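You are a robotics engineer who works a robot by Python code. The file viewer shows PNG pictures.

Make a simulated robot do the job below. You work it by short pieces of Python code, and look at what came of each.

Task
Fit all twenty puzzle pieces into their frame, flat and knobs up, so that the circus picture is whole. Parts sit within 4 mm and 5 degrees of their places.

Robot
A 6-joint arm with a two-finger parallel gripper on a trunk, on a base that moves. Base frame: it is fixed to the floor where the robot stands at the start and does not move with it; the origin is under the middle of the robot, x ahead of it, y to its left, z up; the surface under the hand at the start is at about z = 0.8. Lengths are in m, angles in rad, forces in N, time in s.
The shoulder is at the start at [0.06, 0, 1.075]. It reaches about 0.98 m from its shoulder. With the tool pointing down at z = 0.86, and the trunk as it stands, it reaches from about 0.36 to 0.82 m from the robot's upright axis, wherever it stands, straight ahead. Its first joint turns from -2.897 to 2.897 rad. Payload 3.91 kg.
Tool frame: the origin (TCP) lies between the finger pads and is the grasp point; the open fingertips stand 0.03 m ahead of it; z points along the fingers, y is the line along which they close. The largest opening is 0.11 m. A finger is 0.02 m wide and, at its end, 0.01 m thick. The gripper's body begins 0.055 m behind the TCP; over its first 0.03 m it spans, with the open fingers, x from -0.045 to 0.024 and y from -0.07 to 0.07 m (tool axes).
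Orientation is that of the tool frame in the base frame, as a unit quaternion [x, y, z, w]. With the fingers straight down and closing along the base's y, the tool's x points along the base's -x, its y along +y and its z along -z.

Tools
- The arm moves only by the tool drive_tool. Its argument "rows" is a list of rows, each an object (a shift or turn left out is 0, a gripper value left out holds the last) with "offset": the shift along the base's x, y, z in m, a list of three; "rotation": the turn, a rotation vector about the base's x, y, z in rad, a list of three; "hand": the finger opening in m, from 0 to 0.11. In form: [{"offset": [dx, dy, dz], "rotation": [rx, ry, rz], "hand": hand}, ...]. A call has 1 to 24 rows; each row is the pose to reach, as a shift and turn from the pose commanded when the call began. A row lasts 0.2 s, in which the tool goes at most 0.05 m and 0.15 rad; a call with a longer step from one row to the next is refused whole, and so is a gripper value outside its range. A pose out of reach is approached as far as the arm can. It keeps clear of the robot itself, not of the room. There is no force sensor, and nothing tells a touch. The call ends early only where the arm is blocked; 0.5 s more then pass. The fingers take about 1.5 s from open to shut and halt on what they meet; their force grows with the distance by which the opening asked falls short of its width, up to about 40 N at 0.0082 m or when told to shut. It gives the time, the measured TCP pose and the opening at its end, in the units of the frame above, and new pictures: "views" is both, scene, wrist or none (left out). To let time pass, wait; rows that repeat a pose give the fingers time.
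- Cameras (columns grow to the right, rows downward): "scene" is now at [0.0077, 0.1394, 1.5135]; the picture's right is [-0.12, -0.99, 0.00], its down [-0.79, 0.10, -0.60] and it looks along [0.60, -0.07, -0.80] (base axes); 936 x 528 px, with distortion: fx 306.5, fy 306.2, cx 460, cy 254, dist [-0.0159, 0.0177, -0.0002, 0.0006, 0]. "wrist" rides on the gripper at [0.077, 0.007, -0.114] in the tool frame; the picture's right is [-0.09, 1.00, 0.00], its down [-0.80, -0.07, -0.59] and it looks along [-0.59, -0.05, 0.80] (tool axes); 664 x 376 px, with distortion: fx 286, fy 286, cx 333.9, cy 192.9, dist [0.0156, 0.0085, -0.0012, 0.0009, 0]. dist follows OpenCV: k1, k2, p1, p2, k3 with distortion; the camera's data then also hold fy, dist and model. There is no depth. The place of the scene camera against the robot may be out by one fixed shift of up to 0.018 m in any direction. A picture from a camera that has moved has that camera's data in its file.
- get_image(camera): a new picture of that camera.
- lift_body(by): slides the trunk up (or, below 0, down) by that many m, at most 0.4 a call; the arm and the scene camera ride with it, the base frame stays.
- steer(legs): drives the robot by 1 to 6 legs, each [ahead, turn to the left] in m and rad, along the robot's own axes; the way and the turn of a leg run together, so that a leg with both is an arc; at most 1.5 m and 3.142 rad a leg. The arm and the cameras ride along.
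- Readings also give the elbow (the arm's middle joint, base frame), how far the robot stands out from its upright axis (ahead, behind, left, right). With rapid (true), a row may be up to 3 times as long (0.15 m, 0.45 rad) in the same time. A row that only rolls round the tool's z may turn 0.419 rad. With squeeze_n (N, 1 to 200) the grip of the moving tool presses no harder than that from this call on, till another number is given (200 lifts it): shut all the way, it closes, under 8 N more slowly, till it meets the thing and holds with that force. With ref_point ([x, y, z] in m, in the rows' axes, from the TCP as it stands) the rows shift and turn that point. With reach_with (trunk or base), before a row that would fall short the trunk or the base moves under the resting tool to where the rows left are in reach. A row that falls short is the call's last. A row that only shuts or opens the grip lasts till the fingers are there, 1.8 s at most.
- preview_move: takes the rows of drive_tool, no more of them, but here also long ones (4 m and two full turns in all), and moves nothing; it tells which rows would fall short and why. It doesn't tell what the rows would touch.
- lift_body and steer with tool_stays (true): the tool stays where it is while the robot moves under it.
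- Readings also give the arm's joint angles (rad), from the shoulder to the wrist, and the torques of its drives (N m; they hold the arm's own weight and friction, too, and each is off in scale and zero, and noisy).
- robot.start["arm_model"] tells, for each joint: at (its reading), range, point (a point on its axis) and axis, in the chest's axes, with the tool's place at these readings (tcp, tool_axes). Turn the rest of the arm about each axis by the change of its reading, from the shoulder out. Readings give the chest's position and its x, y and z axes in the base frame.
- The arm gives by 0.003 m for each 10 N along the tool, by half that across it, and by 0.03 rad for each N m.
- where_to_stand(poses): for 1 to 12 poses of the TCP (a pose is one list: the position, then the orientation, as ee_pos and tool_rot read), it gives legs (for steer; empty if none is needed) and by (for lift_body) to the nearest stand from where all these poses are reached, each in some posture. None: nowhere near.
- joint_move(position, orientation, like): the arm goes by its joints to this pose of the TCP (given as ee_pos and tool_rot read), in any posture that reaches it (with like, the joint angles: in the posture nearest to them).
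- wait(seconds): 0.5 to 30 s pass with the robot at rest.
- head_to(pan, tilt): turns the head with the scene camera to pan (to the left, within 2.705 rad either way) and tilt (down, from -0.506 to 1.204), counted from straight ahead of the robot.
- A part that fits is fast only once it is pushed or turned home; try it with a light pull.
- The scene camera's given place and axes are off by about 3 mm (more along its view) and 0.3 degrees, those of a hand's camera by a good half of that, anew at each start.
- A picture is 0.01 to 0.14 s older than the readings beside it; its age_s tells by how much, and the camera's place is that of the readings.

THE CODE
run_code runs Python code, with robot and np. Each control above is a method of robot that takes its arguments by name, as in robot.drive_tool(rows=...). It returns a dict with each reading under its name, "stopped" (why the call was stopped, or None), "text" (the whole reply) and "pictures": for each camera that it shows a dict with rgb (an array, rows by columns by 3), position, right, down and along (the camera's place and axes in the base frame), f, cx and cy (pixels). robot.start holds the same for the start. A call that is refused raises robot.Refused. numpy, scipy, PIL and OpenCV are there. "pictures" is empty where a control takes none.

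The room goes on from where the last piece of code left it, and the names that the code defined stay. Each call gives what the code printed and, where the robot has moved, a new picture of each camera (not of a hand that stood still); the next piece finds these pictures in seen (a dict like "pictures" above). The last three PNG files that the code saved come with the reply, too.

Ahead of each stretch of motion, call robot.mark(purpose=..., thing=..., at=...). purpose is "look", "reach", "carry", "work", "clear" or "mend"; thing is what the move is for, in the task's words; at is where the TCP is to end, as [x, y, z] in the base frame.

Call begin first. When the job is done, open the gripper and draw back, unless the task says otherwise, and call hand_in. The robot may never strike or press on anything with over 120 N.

Request:
begin()

```text
The code runs in /workdir/runs/start0.
time: 0.0
ee_pos: [0.3919, 0.1756, 1.1244]
tool_rot: [0.0, 1.0, 0.0, 0.001]
width: 0.1102
joint angles: [-0.485, -0.01, 0.0, 2.087, 0.0, 1.065, 0.485]
joint torques: [0.09, -9.32, 0.21, -9.07, -0.01, 0.08, 0.03]
elbow: [0.0878, 0.0157, 1.4744]
trunk travel left (down, up): [-0.5, 0.11]
robot x, y, heading: [-0.0001, -0.0022, -0.004]
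stands out: [0.447, 0.26, 0.263, 0.263]
chest position: [-0.0, 0.0008, 1.075]
chest axes: [[1.0, 0.0, 0.0], [0.0, 1.0, 0.0], [0.0, 0.0, 1.0]]
head pan, tilt: [-0.126, 0.927]
at 0 s; pictures: scene, wrist
```

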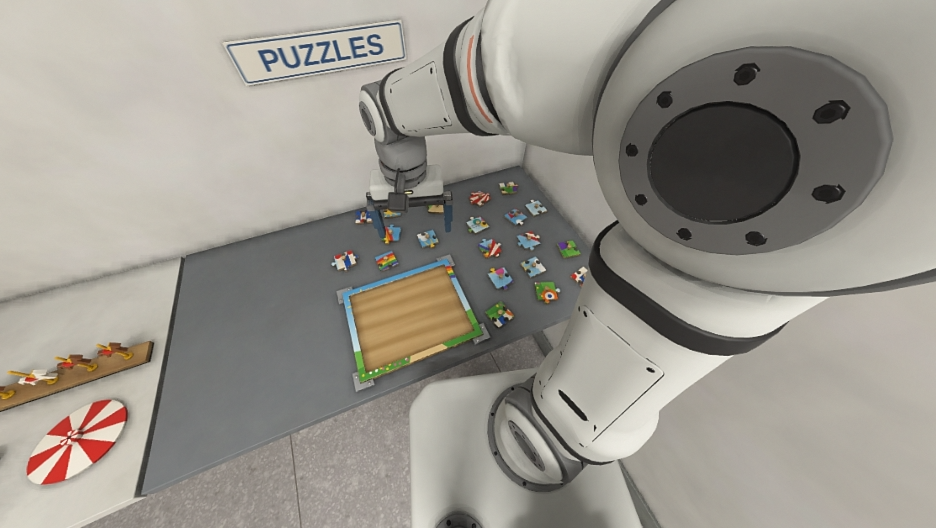

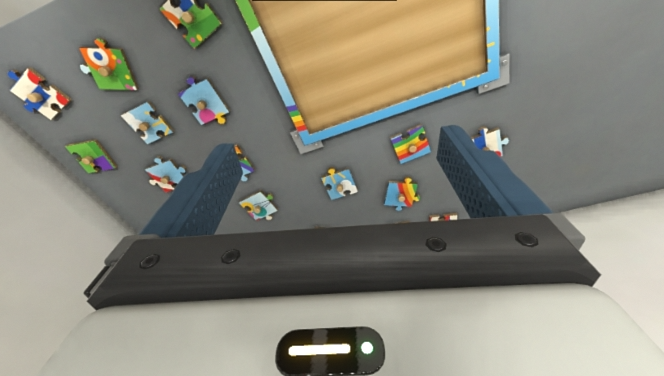

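```python
import numpy as np, cv2
from PIL import Image
s=robot.start
for k,v in s.items():
    if k!='pictures': print(k, v)
for c,p in s['pictures'].items():
    print(c,{k:(v if k!='rgb' else v.shape) for k,v in p.items()})
im=Image.fromarray(s['pictures']['scene']['rgb'])
im.crop((300,150,620,410)).resize((1600,1300),Image.LANCZOS).save('a.png')
im=Image.fromarray(s['pictures']['wrist']['rgb'])
im.resize((1992,1128),Image.LANCZOS).save('b.png')
```

```text
stopped None
text time: 0.0
ee_pos: [0.3919, 0.1756, 1.1244]
tool_rot: [0.0, 1.0, 0.0, 0.001]
width: 0.1102
joint angles: [-0.485, -0.01, 0.0, 2.087, 0.0, 1.065, 0.485]
joint torques: [0.09, -9.32, 0.21, -9.07, -0.01, 0.08, 0.03]
elbow: [0.0878, 0.0157, 1.4744]
trunk travel left (down, up): [-0.5, 0.11]
robot x, y, heading: [-0.0001, -0.0022, -0.004]
stands out: [0.447, 0.26, 0.263, 0.263]
chest position: [-0.0, 0.0008, 1.075]
chest axes: [[1.0, 0.0, 0.0], [0.0, 1.0, 0.0], [0.0, 0.0, 1.0]]
head pan, tilt: [-0.126, 0.927]
time 0.0
ee_pos [0.3919, 0.1756, 1.1244]
tool_rot [0.0, 1.0, 0.0, 0.001]
width 0.1102
joint angles [-0.485, -0.01, 0.0, 2.087, 0.0, 1.065, 0.485]
joint torques [0.09, -9.32, 0.21, -9.07, -0.01, 0.08, 0.03]
elbow [0.0878, 0.0157, 1.4744]
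trunk travel left (down, up) [-0.5, 0.11]
robot x, y, heading [-0.0001, -0.0022, -0.004]
stands out [0.447, 0.26, 0.263, 0.263]
chest position [-0.0, 0.0008, 1.075]
chest axes [[1.0, 0.0, 0.0], [0.0, 1.0, 0.0], [0.0, 0.0, 1.0]]
head pan, tilt [-0.126, 0.927]
arm_model {'at': [-0.48555, -0.011, 0.0, 2.08759, 0.0, 1.06483, 0.48538], 'range': [[-2.86234, 2.86234], [-1.46608, 2.05949], [0.0, 0.0], [0.03491, 2.56563], [-2.86234, 2.86234], [-2.00713, 2.00713], [-3.00197, 3.00197]], 'point': [[0.06, 0.0, -0.1598], [0.0599, 0.0, 0.0002], [0.0588, -0.0007, 0.1201], [0.0895, 0.0155, 0.4005], [0.1973, 0.0724, 0.3762], [0.392, 0.1751, 0.2543], [0.392, 0.1751, 0.1843]], 'axis': [[0.0, 0.0, -1.0], [-0.4667, 0.8844, 0.0], [0.0, 0.0, 0.0], [-0.4667, 0.8844, 0.0], [0.7737, 0.4082, -0.4845], [-0.4667, 0.8844, 0.0], [0.0001, 0.0, -1.0]], 'slides': [False, False, False, False, False, False, False], 'tcp': [0.392, 0.1751, 0.0493], 'tool_axes': [[-1.0, -0.0001, -0.0001], [-0.0001, 1.0, 0.0], [0.0001, 0.0, -1.0]]}
scene {'position': array([0.0077, 0.1394, 1.5135]), 'right': array([-0.1248, -0.9922,  0.    ]), 'down': array([-0.7935,  0.0998, -0.6004]), 'along': array([ 0.5957, -0.075 , -0.7997]), 'f': 306.5, 'cx': 460.0, 'cy': 254.0, 'fy': 306.2, 'dist': array([-0.0159,  0.0177, -0.0002,  0.0006,  0.    ]), 'model': 'radial', 'age_s': 0.114, 'rgb': (528, 936, 3)}
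wrist {'position': array([0.3137, 0.1817, 1.2383]), 'right': array([ 0.088 ,  0.9961, -0.    ]), 'down': array([ 0.8011, -0.0707,  0.5944]), 'along': array([ 0.5921, -0.0522, -0.8042]), 'f': 286.0, 'cx': 333.9, 'cy': 192.9, 'fy': 286.0, 'dist': array([ 0.0156,  0.0085, -0.0012,  0.0009,  0.    ]), 'model': 'radial', 'age_s': 0.109, 'rgb': (376, 664, 3)}
at 0 s; pictures: a.png, b.png
```

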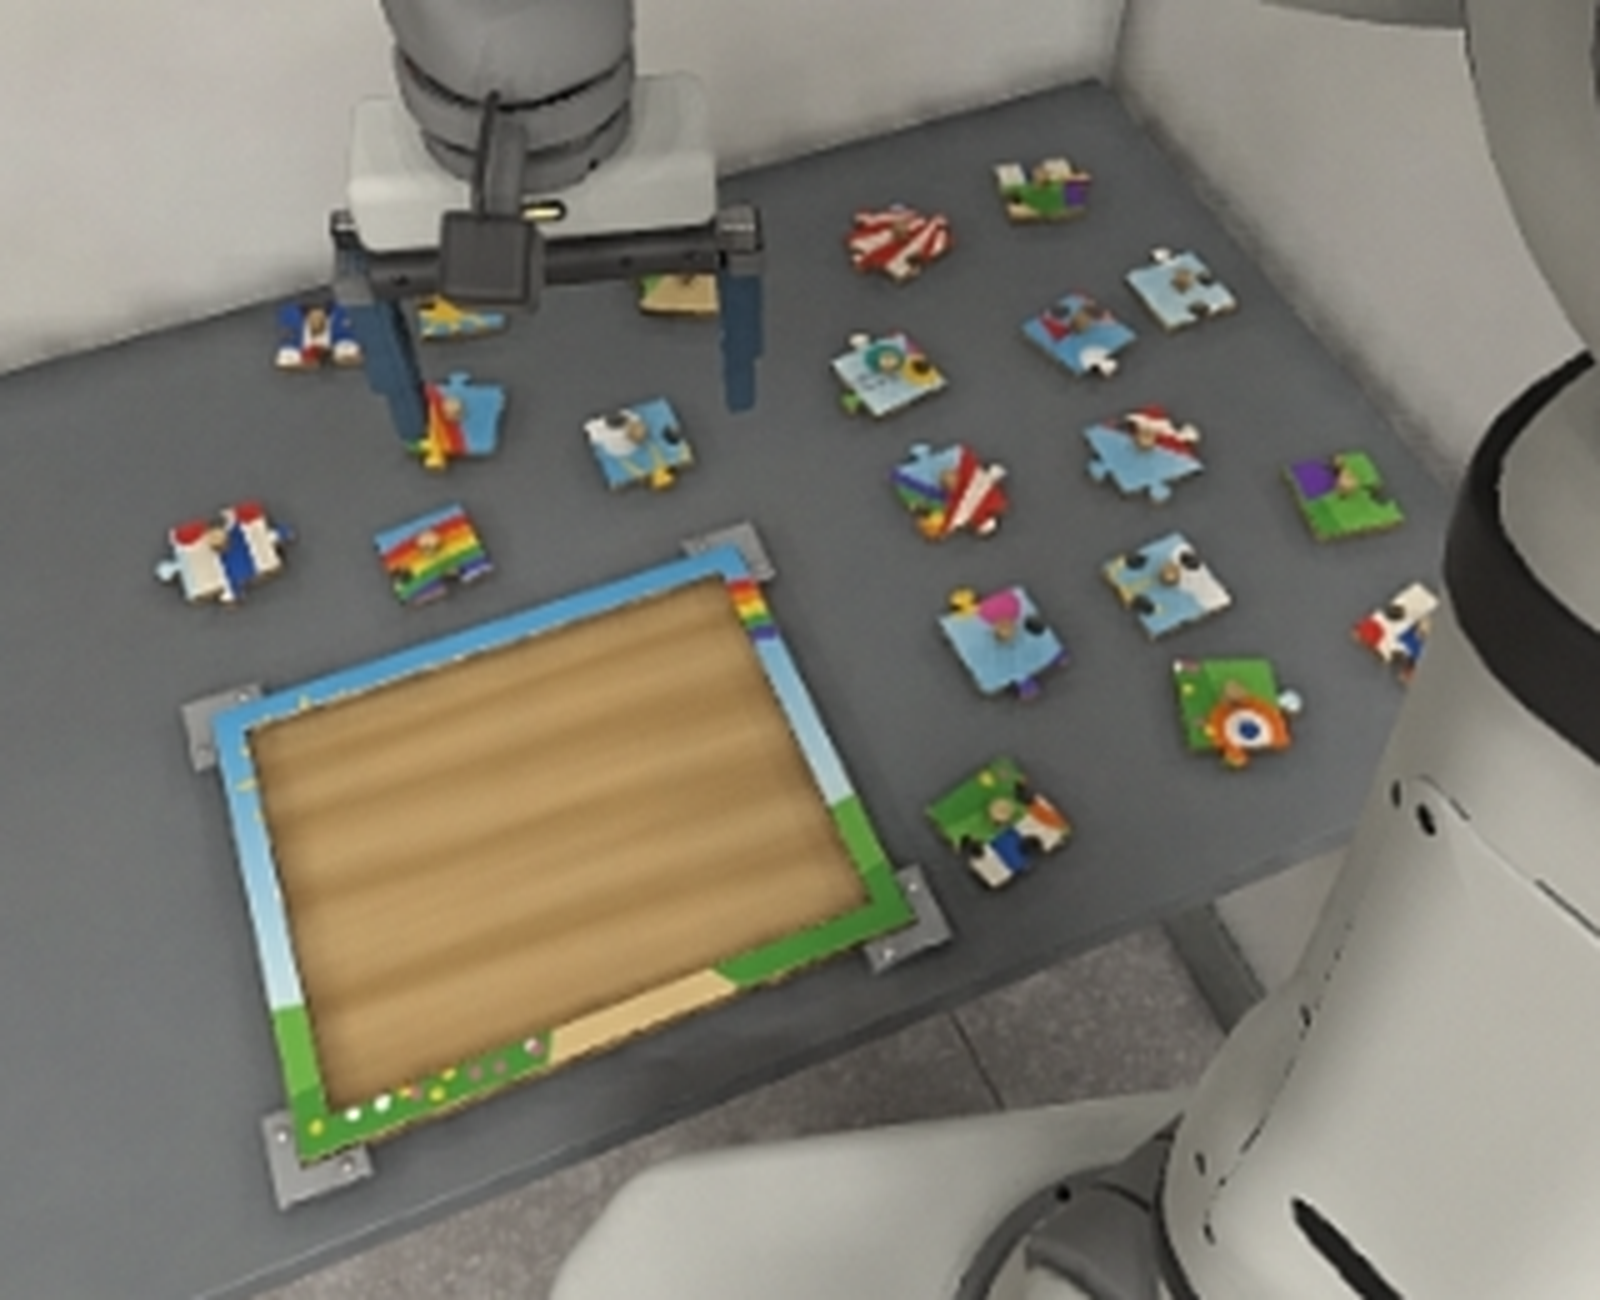

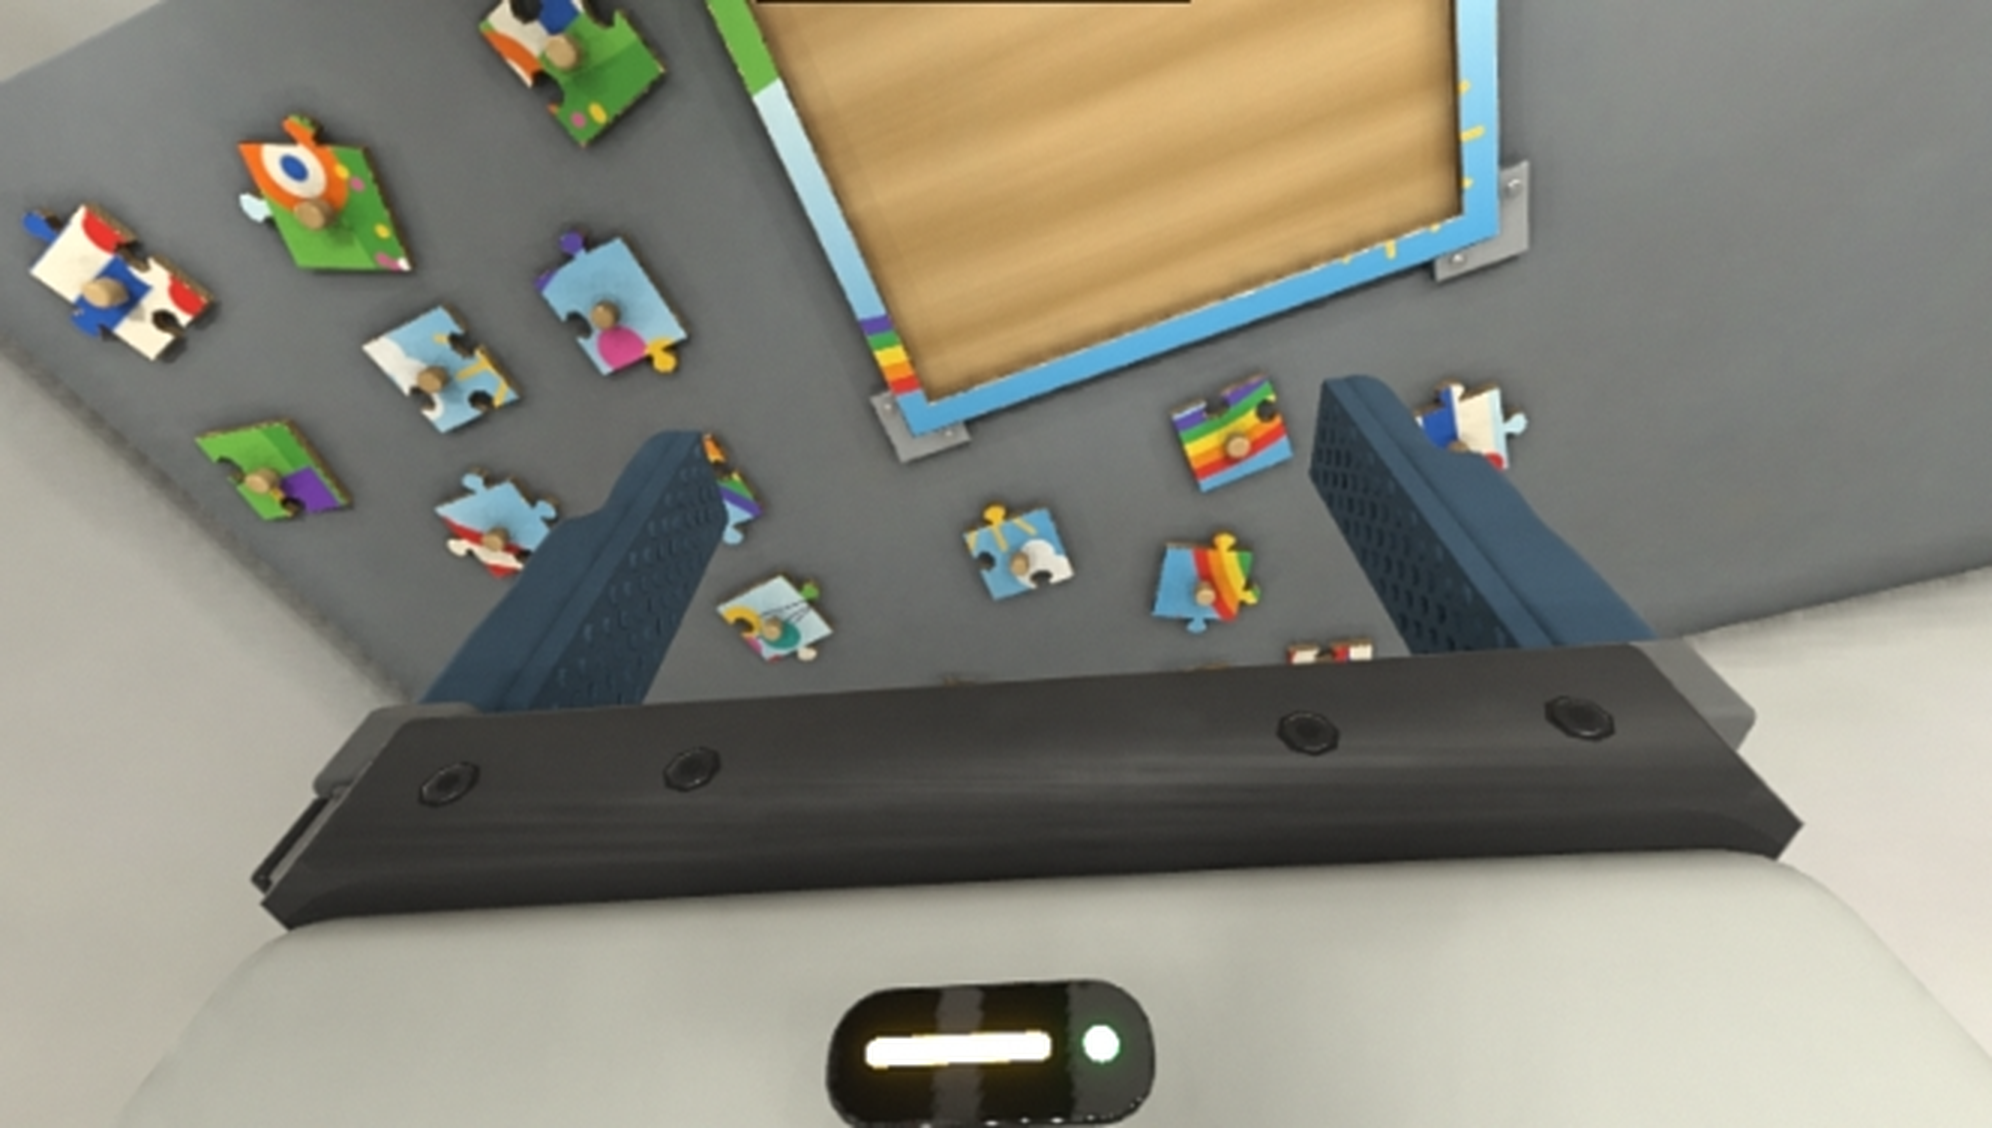

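```python
import numpy as np, cv2, pickle
from PIL import Image, ImageDraw
from scipy.spatial.transform import Rotation as Rot
def camR(p): return np.array([p['right'],p['down'],p['along']],float)
def proj(p,P):
    P=np.asarray(P,float); sh=P.shape[:-1]; P=P.reshape(-1,3)
    c=(P-np.array(p['position']))@camR(p).T
    z=np.where(c[:,2]>1e-4,c[:,2],np.nan)
    x=c[:,0]/z; y=c[:,1]/z
    k1,k2,p1,p2,k3=p['dist']; r2=x*x+y*y
    rad=1+k1*r2+k2*r2*r2+k3*r2**3
    xd=x*rad+2*p1*x*y+p2*(r2+2*x*x); yd=y*rad+p1*(r2+2*y*y)+2*p2*x*y
    uv=np.stack([p['f']*xd+p['cx'],p.get('fy',p['f'])*yd+p['cy']],-1)
    return uv.reshape(*sh,2)
def ray(p,uv):
    uv=np.asarray(uv,float).reshape(-1,1,2)
    K=np.array([[p['f'],0,p['cx']],[0,p.get('fy',p['f']),p['cy']],[0,0,1]])
    n=cv2.undistortPointsIter(uv,K,np.array(p['dist'],float),None,None,(3,50,1e-10)).reshape(-1,2)
    d=np.c_[n,np.ones(len(n))]@camR(p)
    return d/np.linalg.norm(d,axis=1,keepdims=True)
def bp(p,uv,z):
    d=ray(p,uv); o=np.array(p['position'])
    t=(z-o[2])/d[:,2]
    return o+d*t[:,None]
def ortho(p,x0,x1,y0,y1,z,res=0.0005,interp=cv2.INTER_CUBIC):
    # image up = +x, left = +y
    xs=np.arange(x1,x0,-res); ys=np.arange(y1,y0,-res)
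    X,Y=np.meshgrid(xs,ys,indexing='ij')
    uv=proj(p,np.stack([X,Y,np.full_like(X,z)],-1))
    uv=np.nan_to_num(uv,nan=-100).astype(np.float32)
    return cv2.remap(p['rgb'],uv[...,0],uv[...,1],interp)
def grid(img,x0,x1,y0,y1,res,step=0.05):
    im=Image.fromarray(img); d=ImageDraw.Draw(im)
    for x in np.arange(np.ceil(x0/step)*step,x1,step):
        r=(x1-x)/res; d.line([(0,r),(12,r)],fill=(255,255,0)); d.text((14,r-5),'%.2f'%x,fill=(255,255,0))
    for y in np.arange(np.ceil(y0/step)*step,y1,step):
        c=(y1-y)/res; d.line([(c,0),(c,12)],fill=(255,255,0)); d.text((c-10,14),'%.2f'%y,fill=(255,255,0))
    return im
def tri(obs):
    A=np.zeros((3,3));b=np.zeros(3)
    for p,uv in obs:
        d=ray(p,uv)[0]; M=np.eye(3)-np.outer(d,d); A+=M; b+=M@np.array(p['position'])
    P=np.linalg.solve(A,b)
    return P,[proj(p,P)-np.array(uv) for p,uv in obs]
S0=s['pictures']['scene']; W0=s['pictures']['wrist']
for n,p in (('a',S0),('b',W0)):
    grid(ortho(p,0.2,1.0,-0.45,0.55,0.81,0.0006),0.2,1.0,-0.45,0.55,0.0006).save(n+'.png')
def sp(u,v): return (300+(u+.5)/5-.5,150+(v+.5)/5-.5)
def wp(u,v): return ((u+.5)/3-.5,(v+.5)/3-.5)
for a,b in [((215,716),(1498,234)),((738,545),(917,437)),((832,800),(781,80)),((1003,628),(603,315)),((428,541),(1238,446)),((1170,573),(430,380))]:
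    print(tri([(S0,sp(*a)),(W0,wp(*b))]))
```

```text
(array([0.44200417, 0.39688884, 0.81776865]), [array([-1.52601638, -0.89798402]), array([-3.00246715, -1.50333644])])
(array([0.54318246, 0.11032709, 0.77816559]), [array([-0.00243344,  0.00923315]), array([-0.01100047,  0.02846297])])
(array([0.35394601, 0.0814651 , 0.81187215]), [array([-0.32870362,  0.20614774]), array([-0.66514202,  0.39642436])])
(array([ 0.44230693, -0.02578853,  0.81898385]), [array([ 0.4530205 , -0.59662381]), array([ 0.86686461, -1.05358368])])
(array([0.55030693, 0.29049409, 0.80474325]), [array([-1.0100737 , -0.30302644]), array([-1.73688741, -0.48260859])])
(array([ 0.46683372, -0.12494523,  0.8198196 ]), [array([ 0.44921583, -0.90070613]), array([ 0.91644365, -1.57130107])])
at 0 s; pictures: a.png, b.png
```

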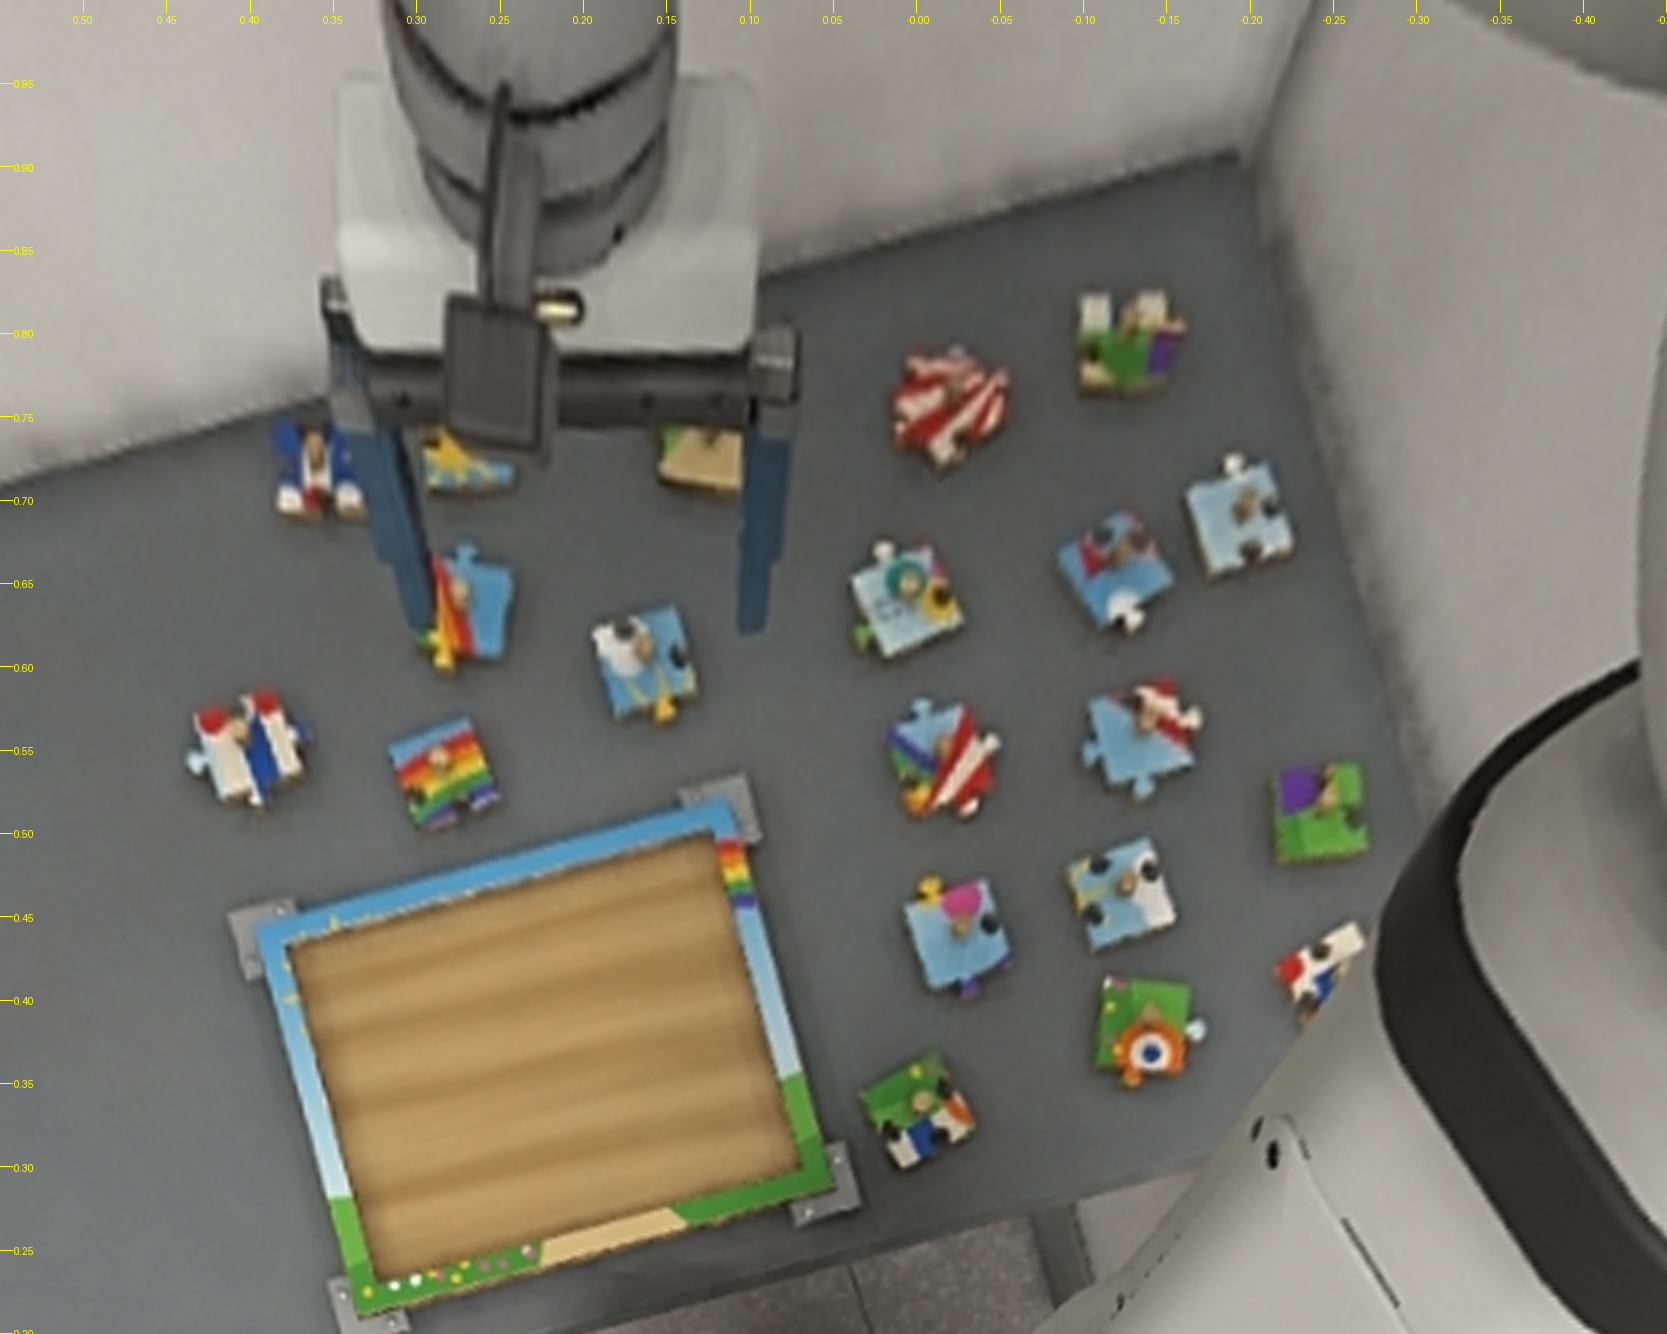

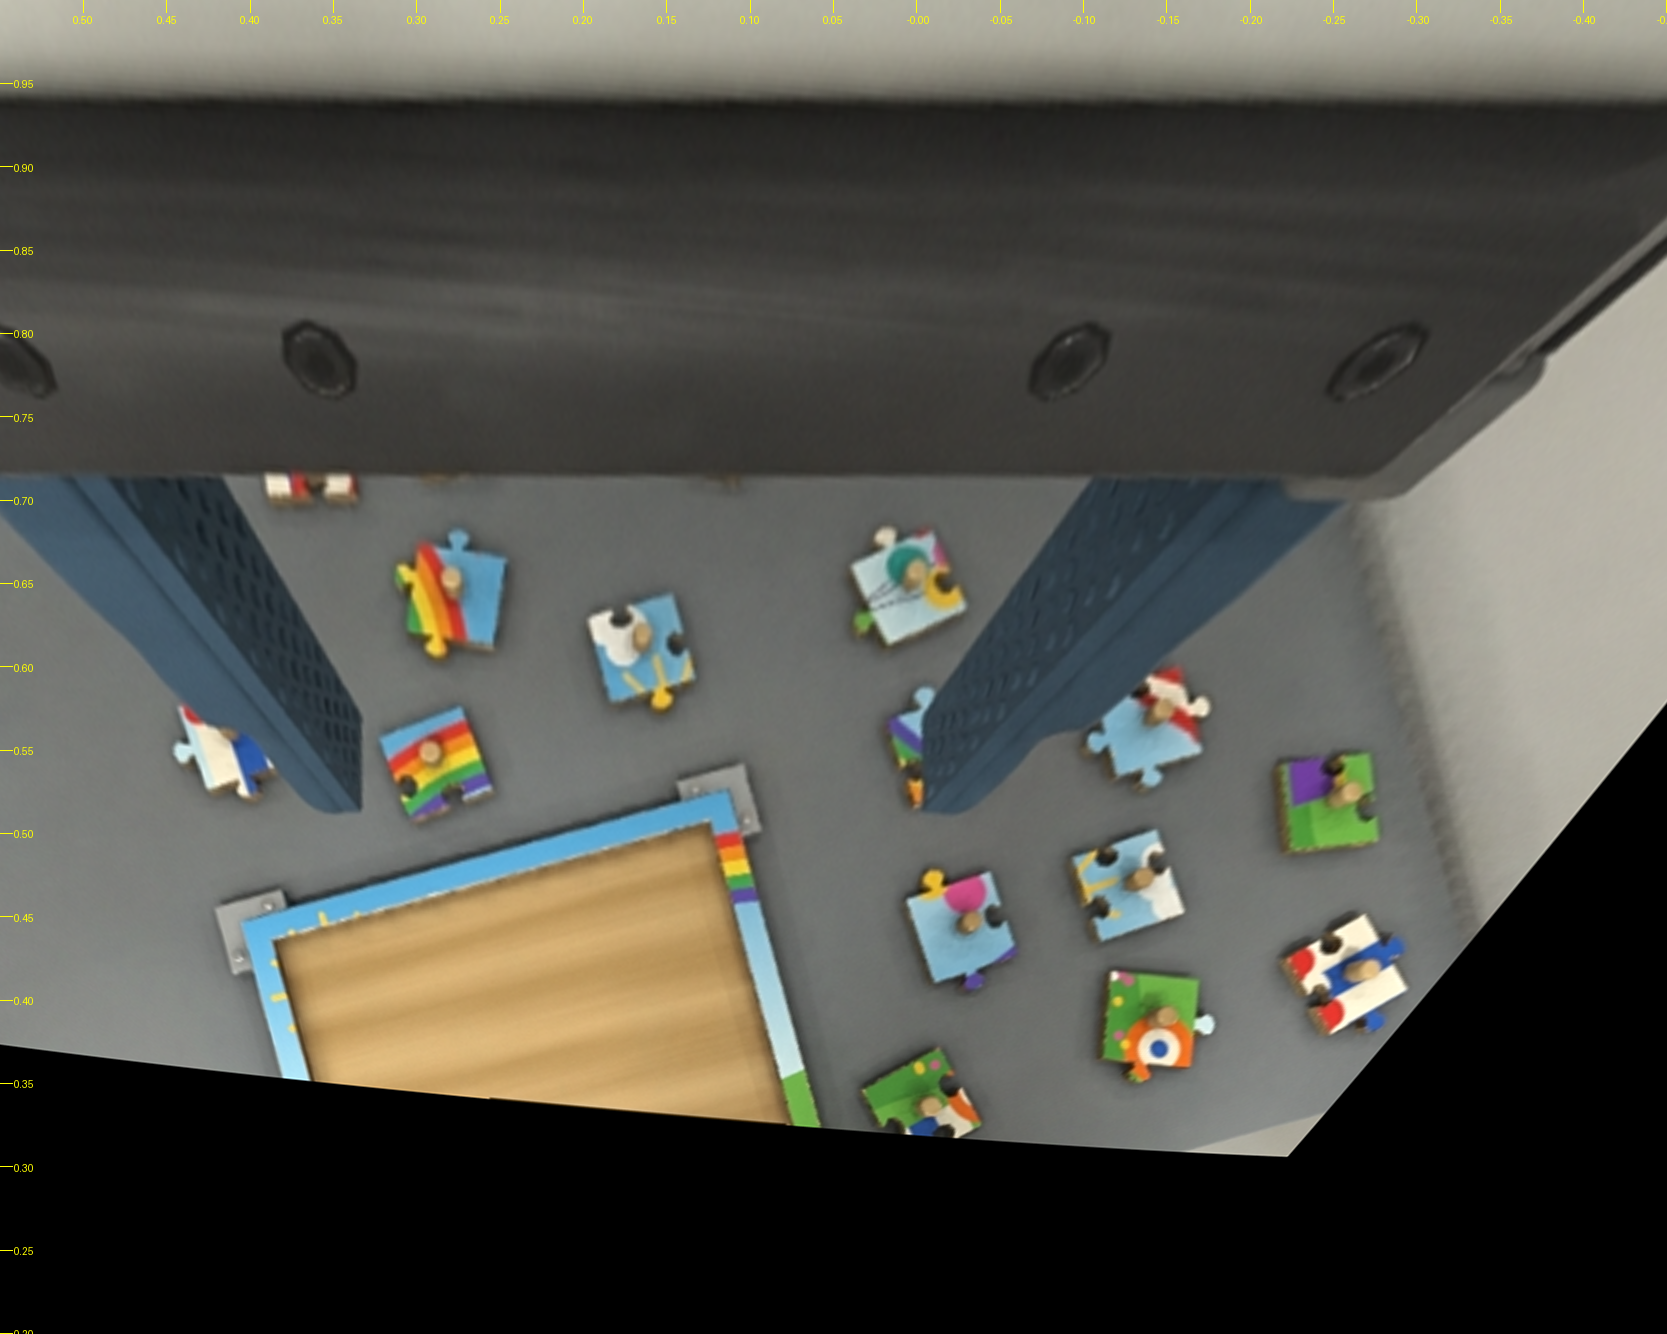

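```python
def q_yaw(yaw):
    return (Rot.from_euler('z',yaw)*Rot.from_quat([0,1,0,0])).as_quat()
P0=np.array(s['ee_pos'])
for tgt in [(0.335,0.0,0.845),(0.32,0.10,0.845),(0.265,0.30,0.845),(0.80,-0.13,0.845),(0.80,-0.13,0.90),(0.72,0.36,0.845),(0.72,0.36,0.90),(0.41,-0.26,0.845)]:
    r=robot.preview_move(rows=[{'offset':list(np.array(tgt)-P0),'rotation':[0,0,0.25]}])
    print(tgt,r['text'])
r=robot.where_to_stand(poses=[list(t)+list(q_yaw(0.25)) for t in [(0.335,0.0,0.845),(0.32,0.10,0.845),(0.265,0.30,0.845),(0.80,-0.13,0.845),(0.80,-0.13,0.90),(0.72,0.36,0.845),(0.72,0.36,0.90),(0.41,-0.26,0.845)]])
print(r['text'])
Image.fromarray(S0['rgb']).resize((1872,1056),Image.LANCZOS).save('a.png')
```

```text
(0.335, 0.0, 0.845) would fall short: row 1 (row 1: joint 3 at its end (1 is at the shoulder); short by 0.071 m and 0.052 rad; the last pose is in reach with the trunk moved by 0.1 m; with reach_with the robot looks for a place from which the rows are in reach)
(0.32, 0.1, 0.845) would fall short: row 1 (row 1: joint 3 at its end (1 is at the shoulder); short by 0.044 m and 0.035 rad; the last pose is in reach with the trunk moved by 0.1 m; with reach_with the robot looks for a place from which the rows are in reach)
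(0.265, 0.3, 0.845) every row is in reach
(0.8, -0.13, 0.845) every row is in reach
(0.8, -0.13, 0.9) every row is in reach
(0.72, 0.36, 0.845) every row is in reach
(0.72, 0.36, 0.9) every row is in reach
(0.41, -0.26, 0.845) every row is in reach
legs: [[0.0, -0.244], [0.3092, 0.0], [0.0, 0.506]]
by: -0.4
at 0 s; pictures: scene, wrist, a.png
```

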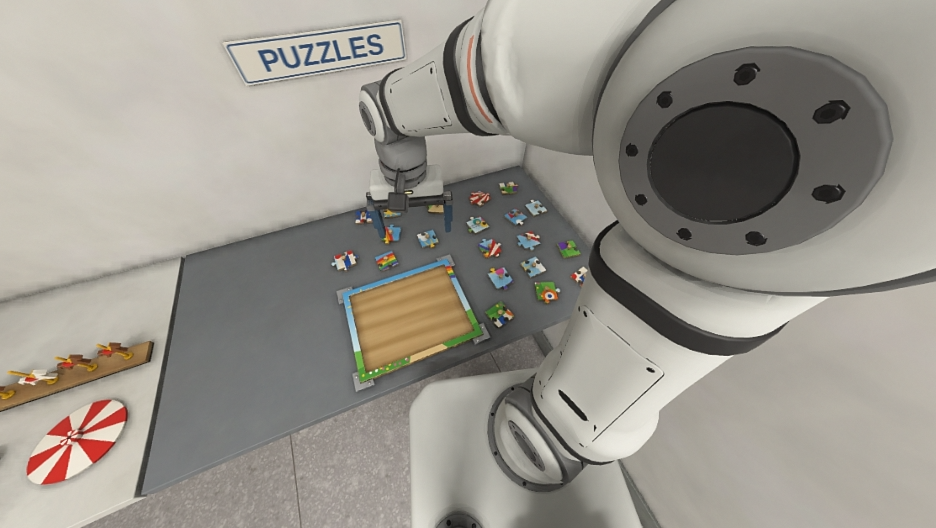

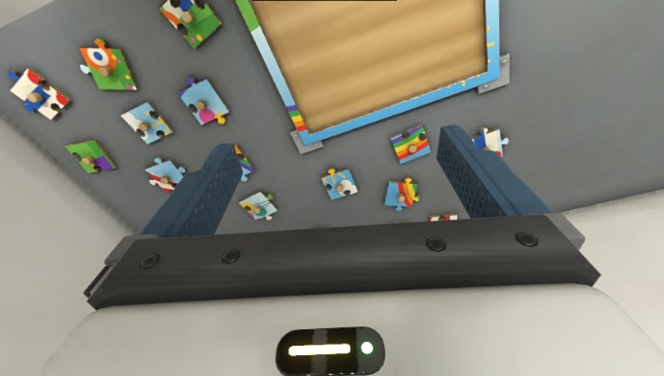

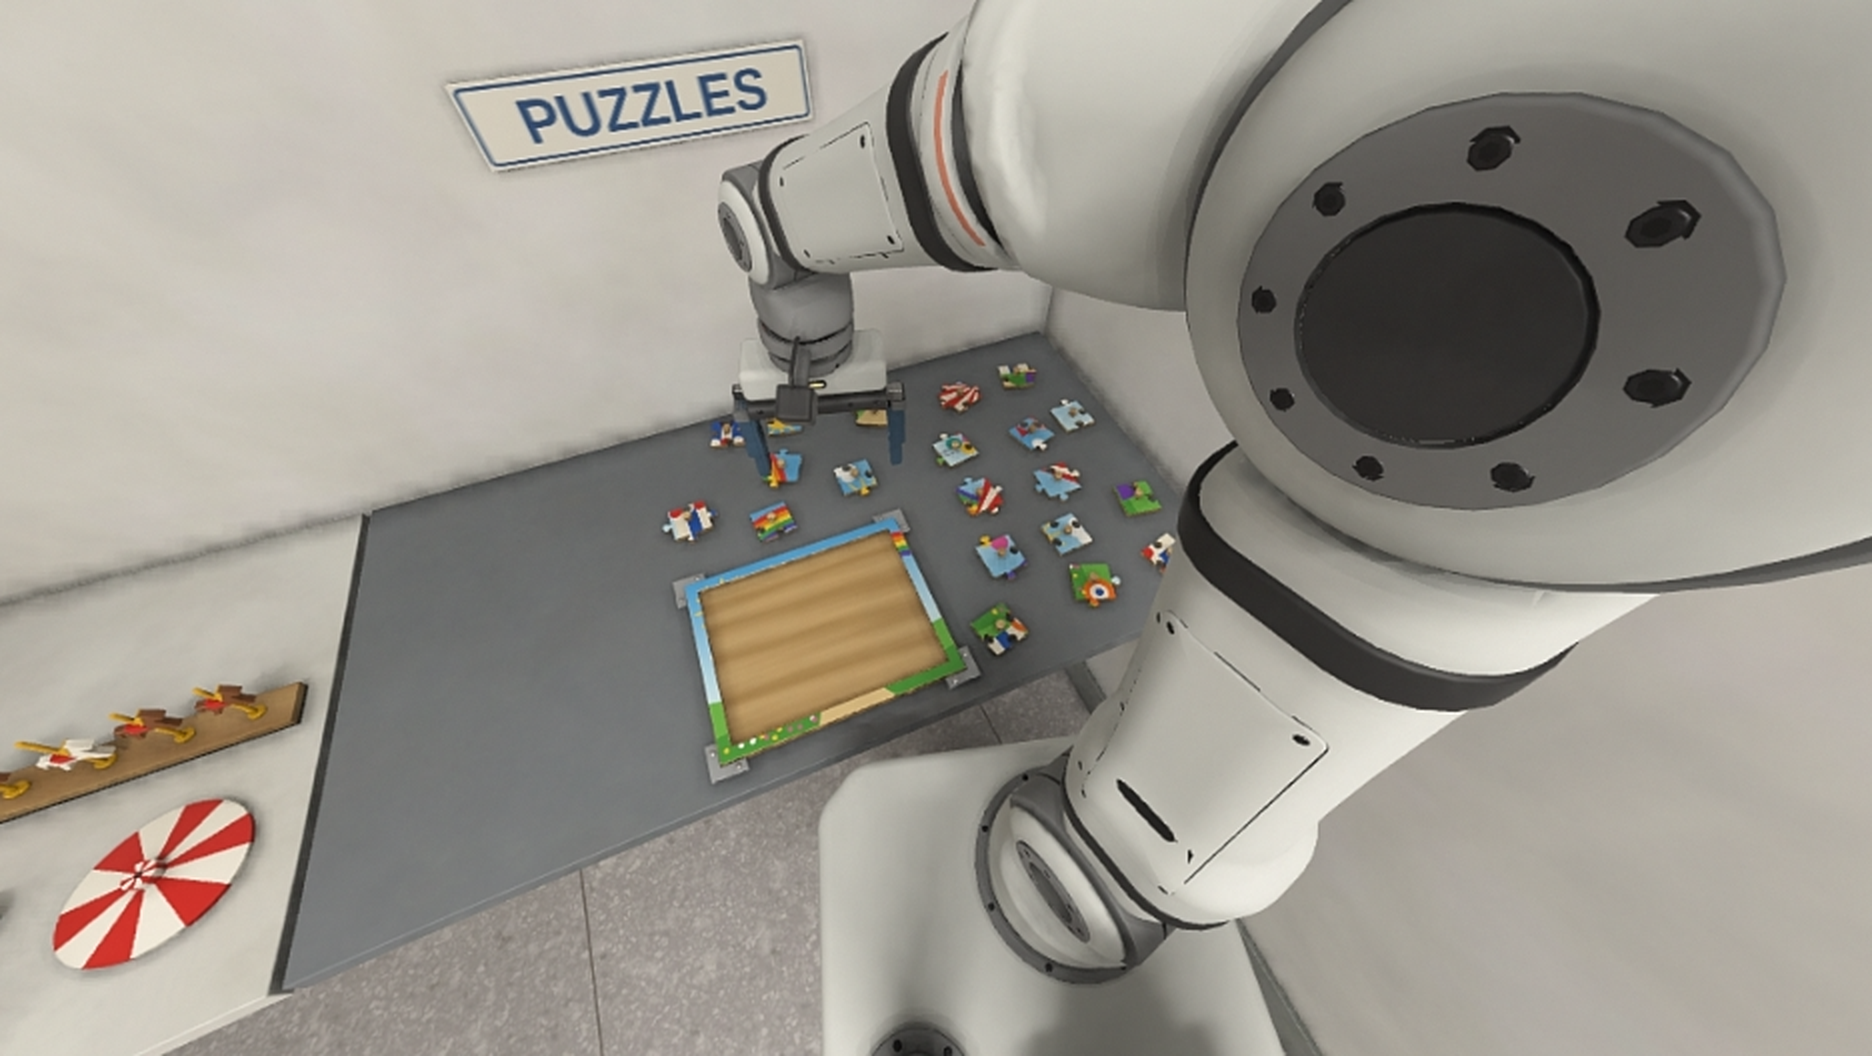

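```python
AM=s['arm_model']
def fk(q,chest=np.array([0,0.0008,1.075]),CR=np.eye(3)):
    T=np.eye(4); pts=[]
    for i in range(7):
        a=np.array(AM['axis'][i]); p=np.array(AM['point'][i])
        pts.append(chest+CR@(T[:3,:3]@p+T[:3,3]))
        if np.linalg.norm(a)<0.5: continue
        R=Rot.from_rotvec(a/np.linalg.norm(a)*(q[i]-AM['at'][i])).as_matrix()
        Ti=np.eye(4);Ti[:3,:3]=R;Ti[:3,3]=p-R@p
        T=T@Ti
    tcp=chest+CR@(T[:3,:3]@np.array(AM['tcp'])+T[:3,3])
    Rt=CR@T[:3,:3]@np.array(AM['tool_axes']).T
    return tcp,Rt,np.array(pts)
for e in [0.035,0.1,0.2,0.3,0.4,0.5,0.7,1,2,2.4,2.5,2.566]:
    q=list(AM['at']);q[3]=e
    t,R,pts=fk(q); print(e,np.linalg.norm(pts[5]-pts[1]))
# table edges
print(bp(S0,[(186,256),(520,166),(141,495),(565,322)],0.80))
# wall-corner line and wall/bench line
print(bp(S0,[(180,258),(0,302),(524,166)],0.80))
print(bp(W0,[(664,189),(560,212),(0,107),(130,232)],0.80))
im=Image.fromarray(S0['rgb'])
im.crop((100,200,300,330)).resize((1600,1040),Image.LANCZOS).save('a.png')
im.crop((440,110,640,290)).resize((1400,1260),Image.LANCZOS).save('b.png')
```

```text
0.035 0.7711448494304125
0.1 0.772758230982231
0.2 0.7736487166255445
0.3 0.7726083415757385
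0.4 0.7696397178098014
0.5 0.7647502987330891
0.7 0.7492629778445329
1 0.712087862956409
2 0.4802982249456051
2.4 0.3505905850630438
2.5 0.3158253851484209
2.566 0.2924647925893489
[[ 0.6311359   0.86316693  0.8       ]
 [ 0.91767599 -0.19989751  0.8       ]
 [ 0.07016935  0.71296558  0.8       ]
 [ 0.29538561 -0.16121695  0.8       ]]
[[ 0.62563195  0.87708903  0.8       ]
 [ 0.53337788  1.23690264  0.8       ]
 [ 0.91584034 -0.21466618  0.8       ]]
[[ 0.68154169  0.75383195  0.8       ]
 [ 0.722987    0.59395588  0.8       ]
 [ 0.43125108 -0.33763191  0.8       ]
 [ 0.70088526 -0.28264863  0.8       ]]
at 0 s; pictures: a.png, b.png
```

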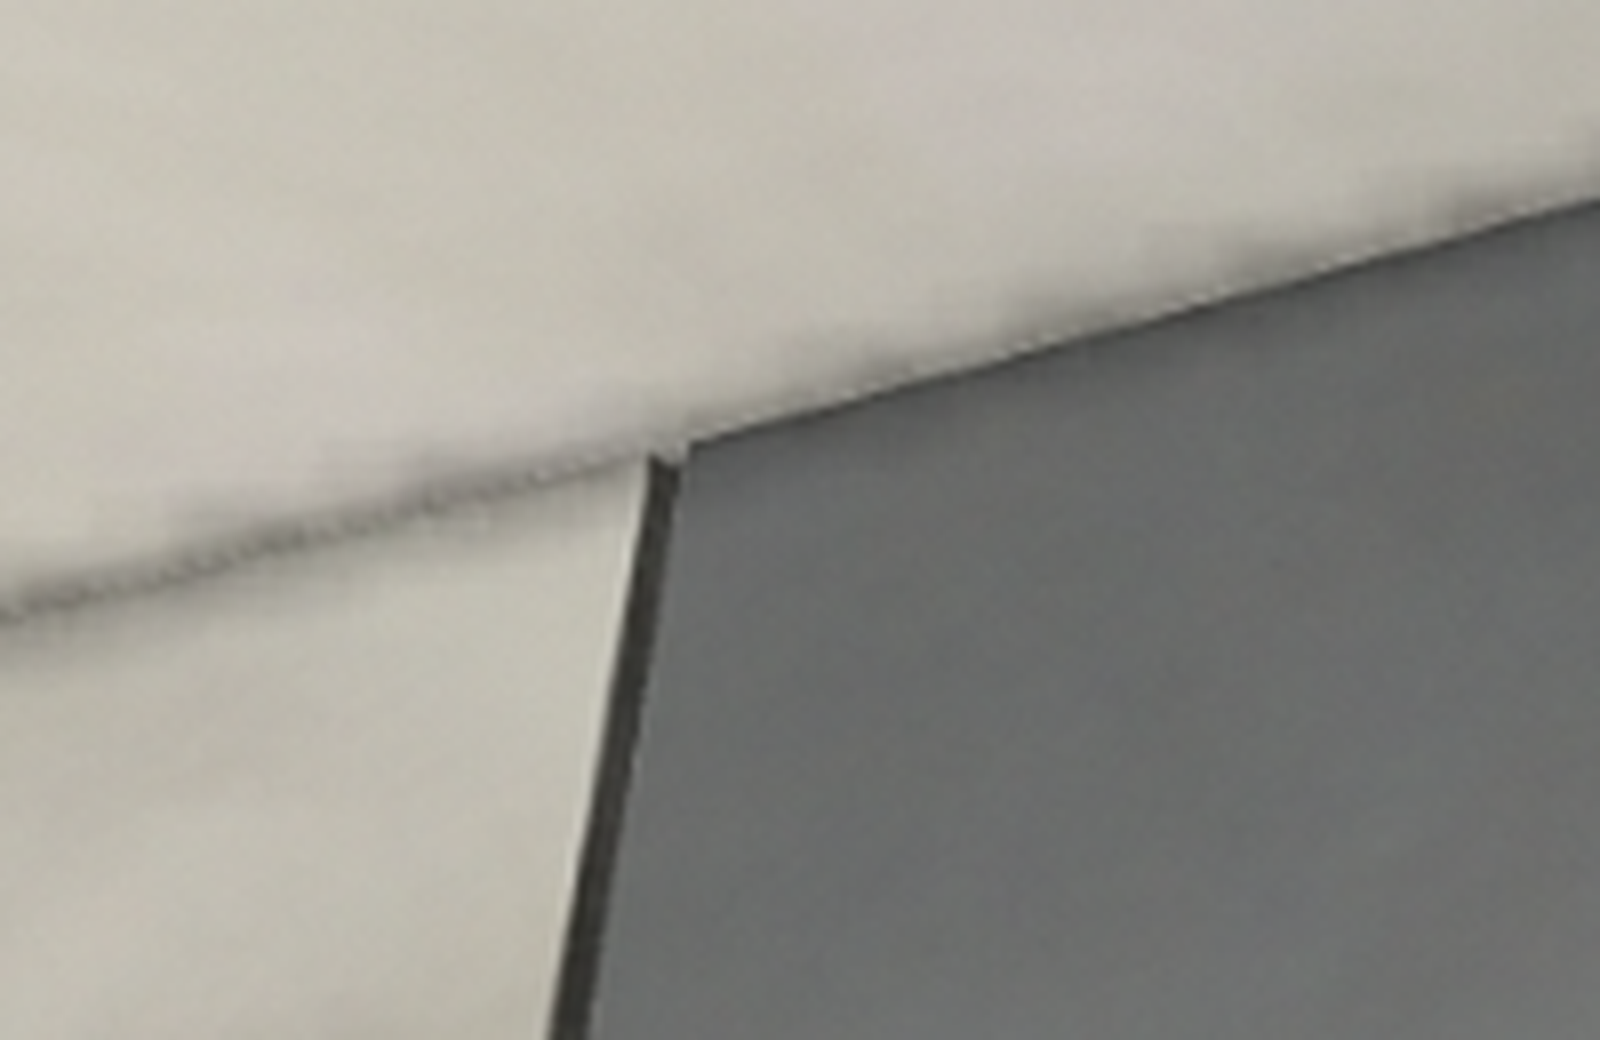

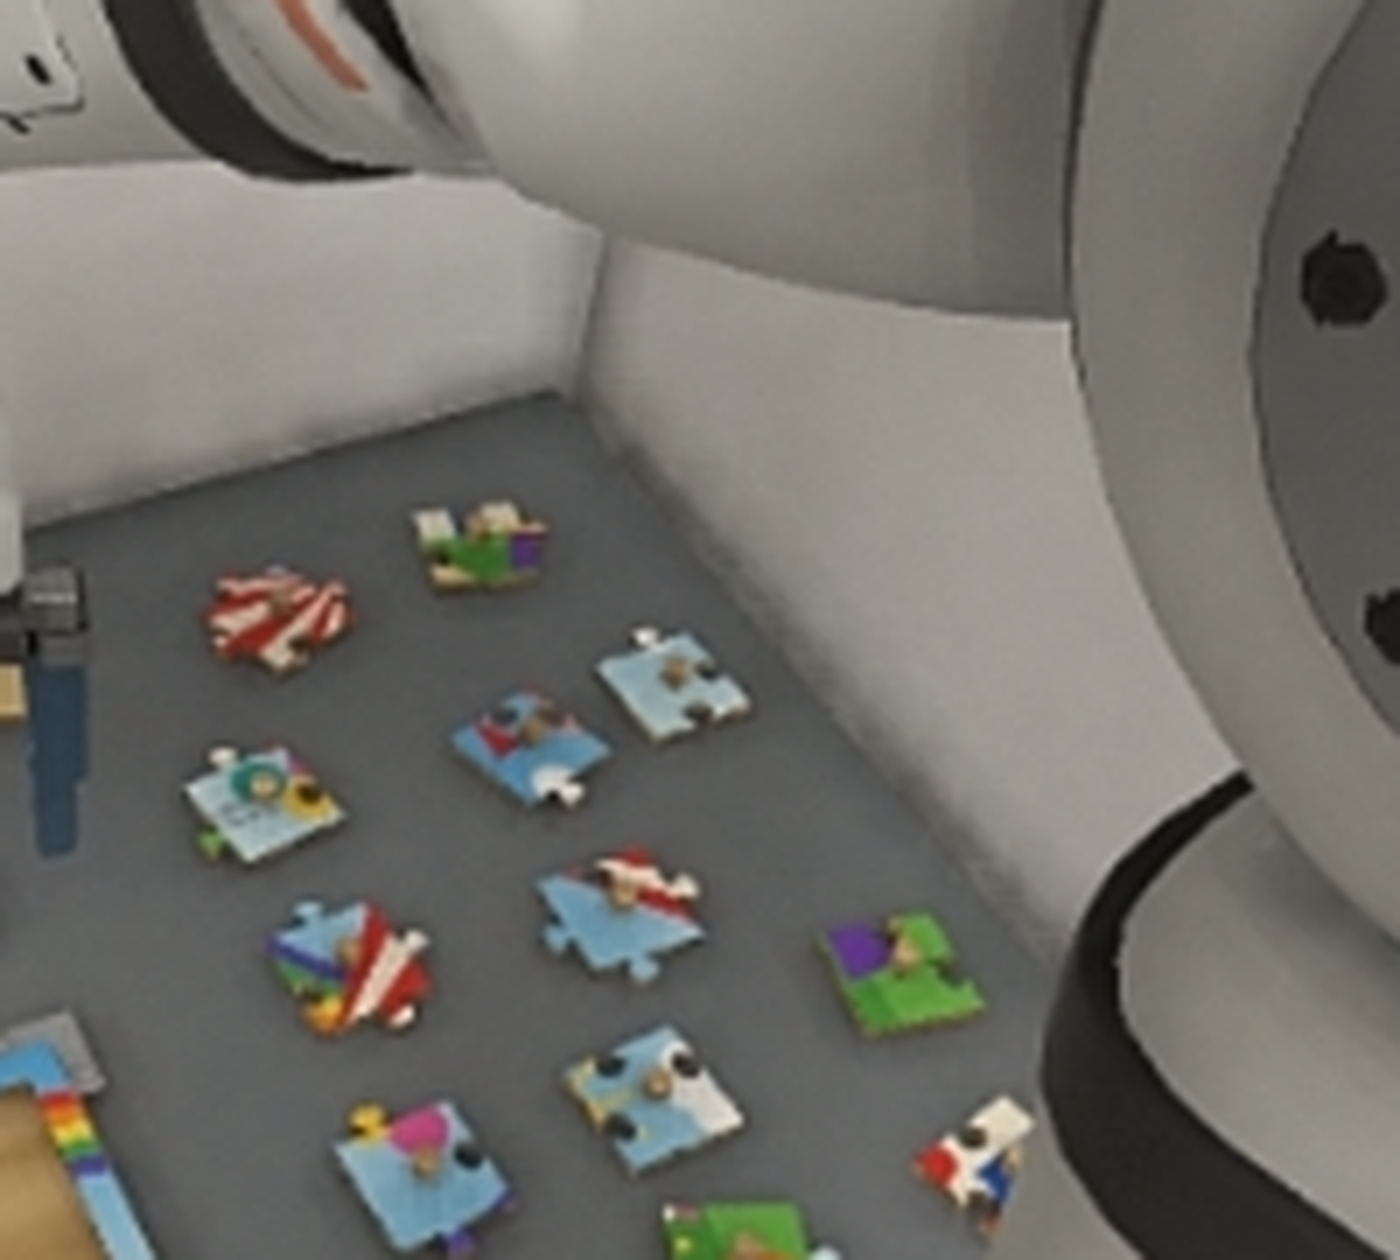

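```python
LOG=[]   # all wrist pictures with readings
def rd(r): return {k:r[k] for k in r if k not in('pictures','text')}
LOG.append(dict(tag='start',pic=W0,r=rd(s)))
robot.mark(purpose='reach',thing='bottom-left corner puzzle piece',at=[0.385,-0.14,0.845])
r=robot.lift_body(by=0.105,tool_stays=True)
print(r['text'])
g=robot.get_image(camera='scene'); print(g['text']); S1=g['pictures']['scene']
g=robot.get_image(camera='wrist'); print(g['text']); W1=g['pictures']['wrist']
print({k:v for k,v in W1.items() if k!='rgb'})
LOG.append(dict(tag='lifted',pic=W1,r=rd(r)))
for tgt in [(0.335,0.0,0.845),(0.335,0.0,0.88),(0.335,0.0,0.90),(0.32,0.10,0.845),(0.32,0.10,0.89),(0.32,0.10,0.92),(0.80,-0.13,0.845),(0.72,0.36,0.845)]:
    pr=robot.preview_move(rows=[{'offset':list(np.array(tgt)-np.array(r['ee_pos'])),'rotation':[0,0,0.25]}])
    print(tgt,pr['text'])
```

```text
time: 2.0
ee_pos: [0.3916, 0.175, 1.1233]
tool_rot: [0.0, 1.0, 0.0, 0.001]
width: 0.1102
joint angles: [-0.485, 0.136, 0.0, 2.239, 0.0, 0.766, 0.485]
joint torques: [0.16, -11.54, 0.34, -8.01, 0.02, 0.12, 0.04]
elbow: [0.1396, 0.042, 1.567]
trunk travel left (down, up): [-0.605, 0.005]
robot x, y, heading: [-0.0001, -0.0022, -0.004]
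stands out: [0.451, 0.26, 0.263, 0.263]
chest position: [-0.0005, 0.0002, 1.1787]
chest axes: [[1.0, 0.0, -0.0001], [0.0, 1.0, -0.0001], [0.0001, 0.0001, 1.0]]
head pan, tilt: [-0.126, 0.927]
taken
taken
{'position': array([0.3135, 0.1813, 1.2361]), 'right': array([8.87e-02, 9.96e-01, 4.00e-04]), 'down': array([ 0.8013, -0.0716,  0.594 ]), 'along': array([ 0.5917, -0.0524, -0.8045]), 'f': 286.0, 'cx': 333.9, 'cy': 192.9, 'fy': 286.0, 'dist': array([ 0.0156,  0.0085, -0.0012,  0.0009,  0.    ]), 'model': 'radial', 'age_s': 0.118}
(0.335, 0.0, 0.845) every row is in reach
(0.335, 0.0, 0.88) every row is in reach
(0.335, 0.0, 0.9) would fall short: row 1 (row 1: joint 3 at its end (1 is at the shoulder); short by 0.061 m and 0.052 rad; the last pose is in reach with the trunk moved by -0.2 m; with reach_with the robot looks for a place from which the rows are in reach)
(0.32, 0.1, 0.845) every row is in reach
(0.32, 0.1, 0.89) every row is in reach
(0.32, 0.1, 0.92) would fall short: row 1 (row 1: joint 3 at its end (1 is at the shoulder); short by 0.03 m and 0.035 rad; the last pose is in reach with the trunk moved by -0.15 m; with reach_with the robot looks for a place from which the rows are in reach)
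(0.8, -0.13, 0.845) every row is in reach
(0.72, 0.36, 0.845) every row is in reach
at 2 s; pictures: scene, wrist
```

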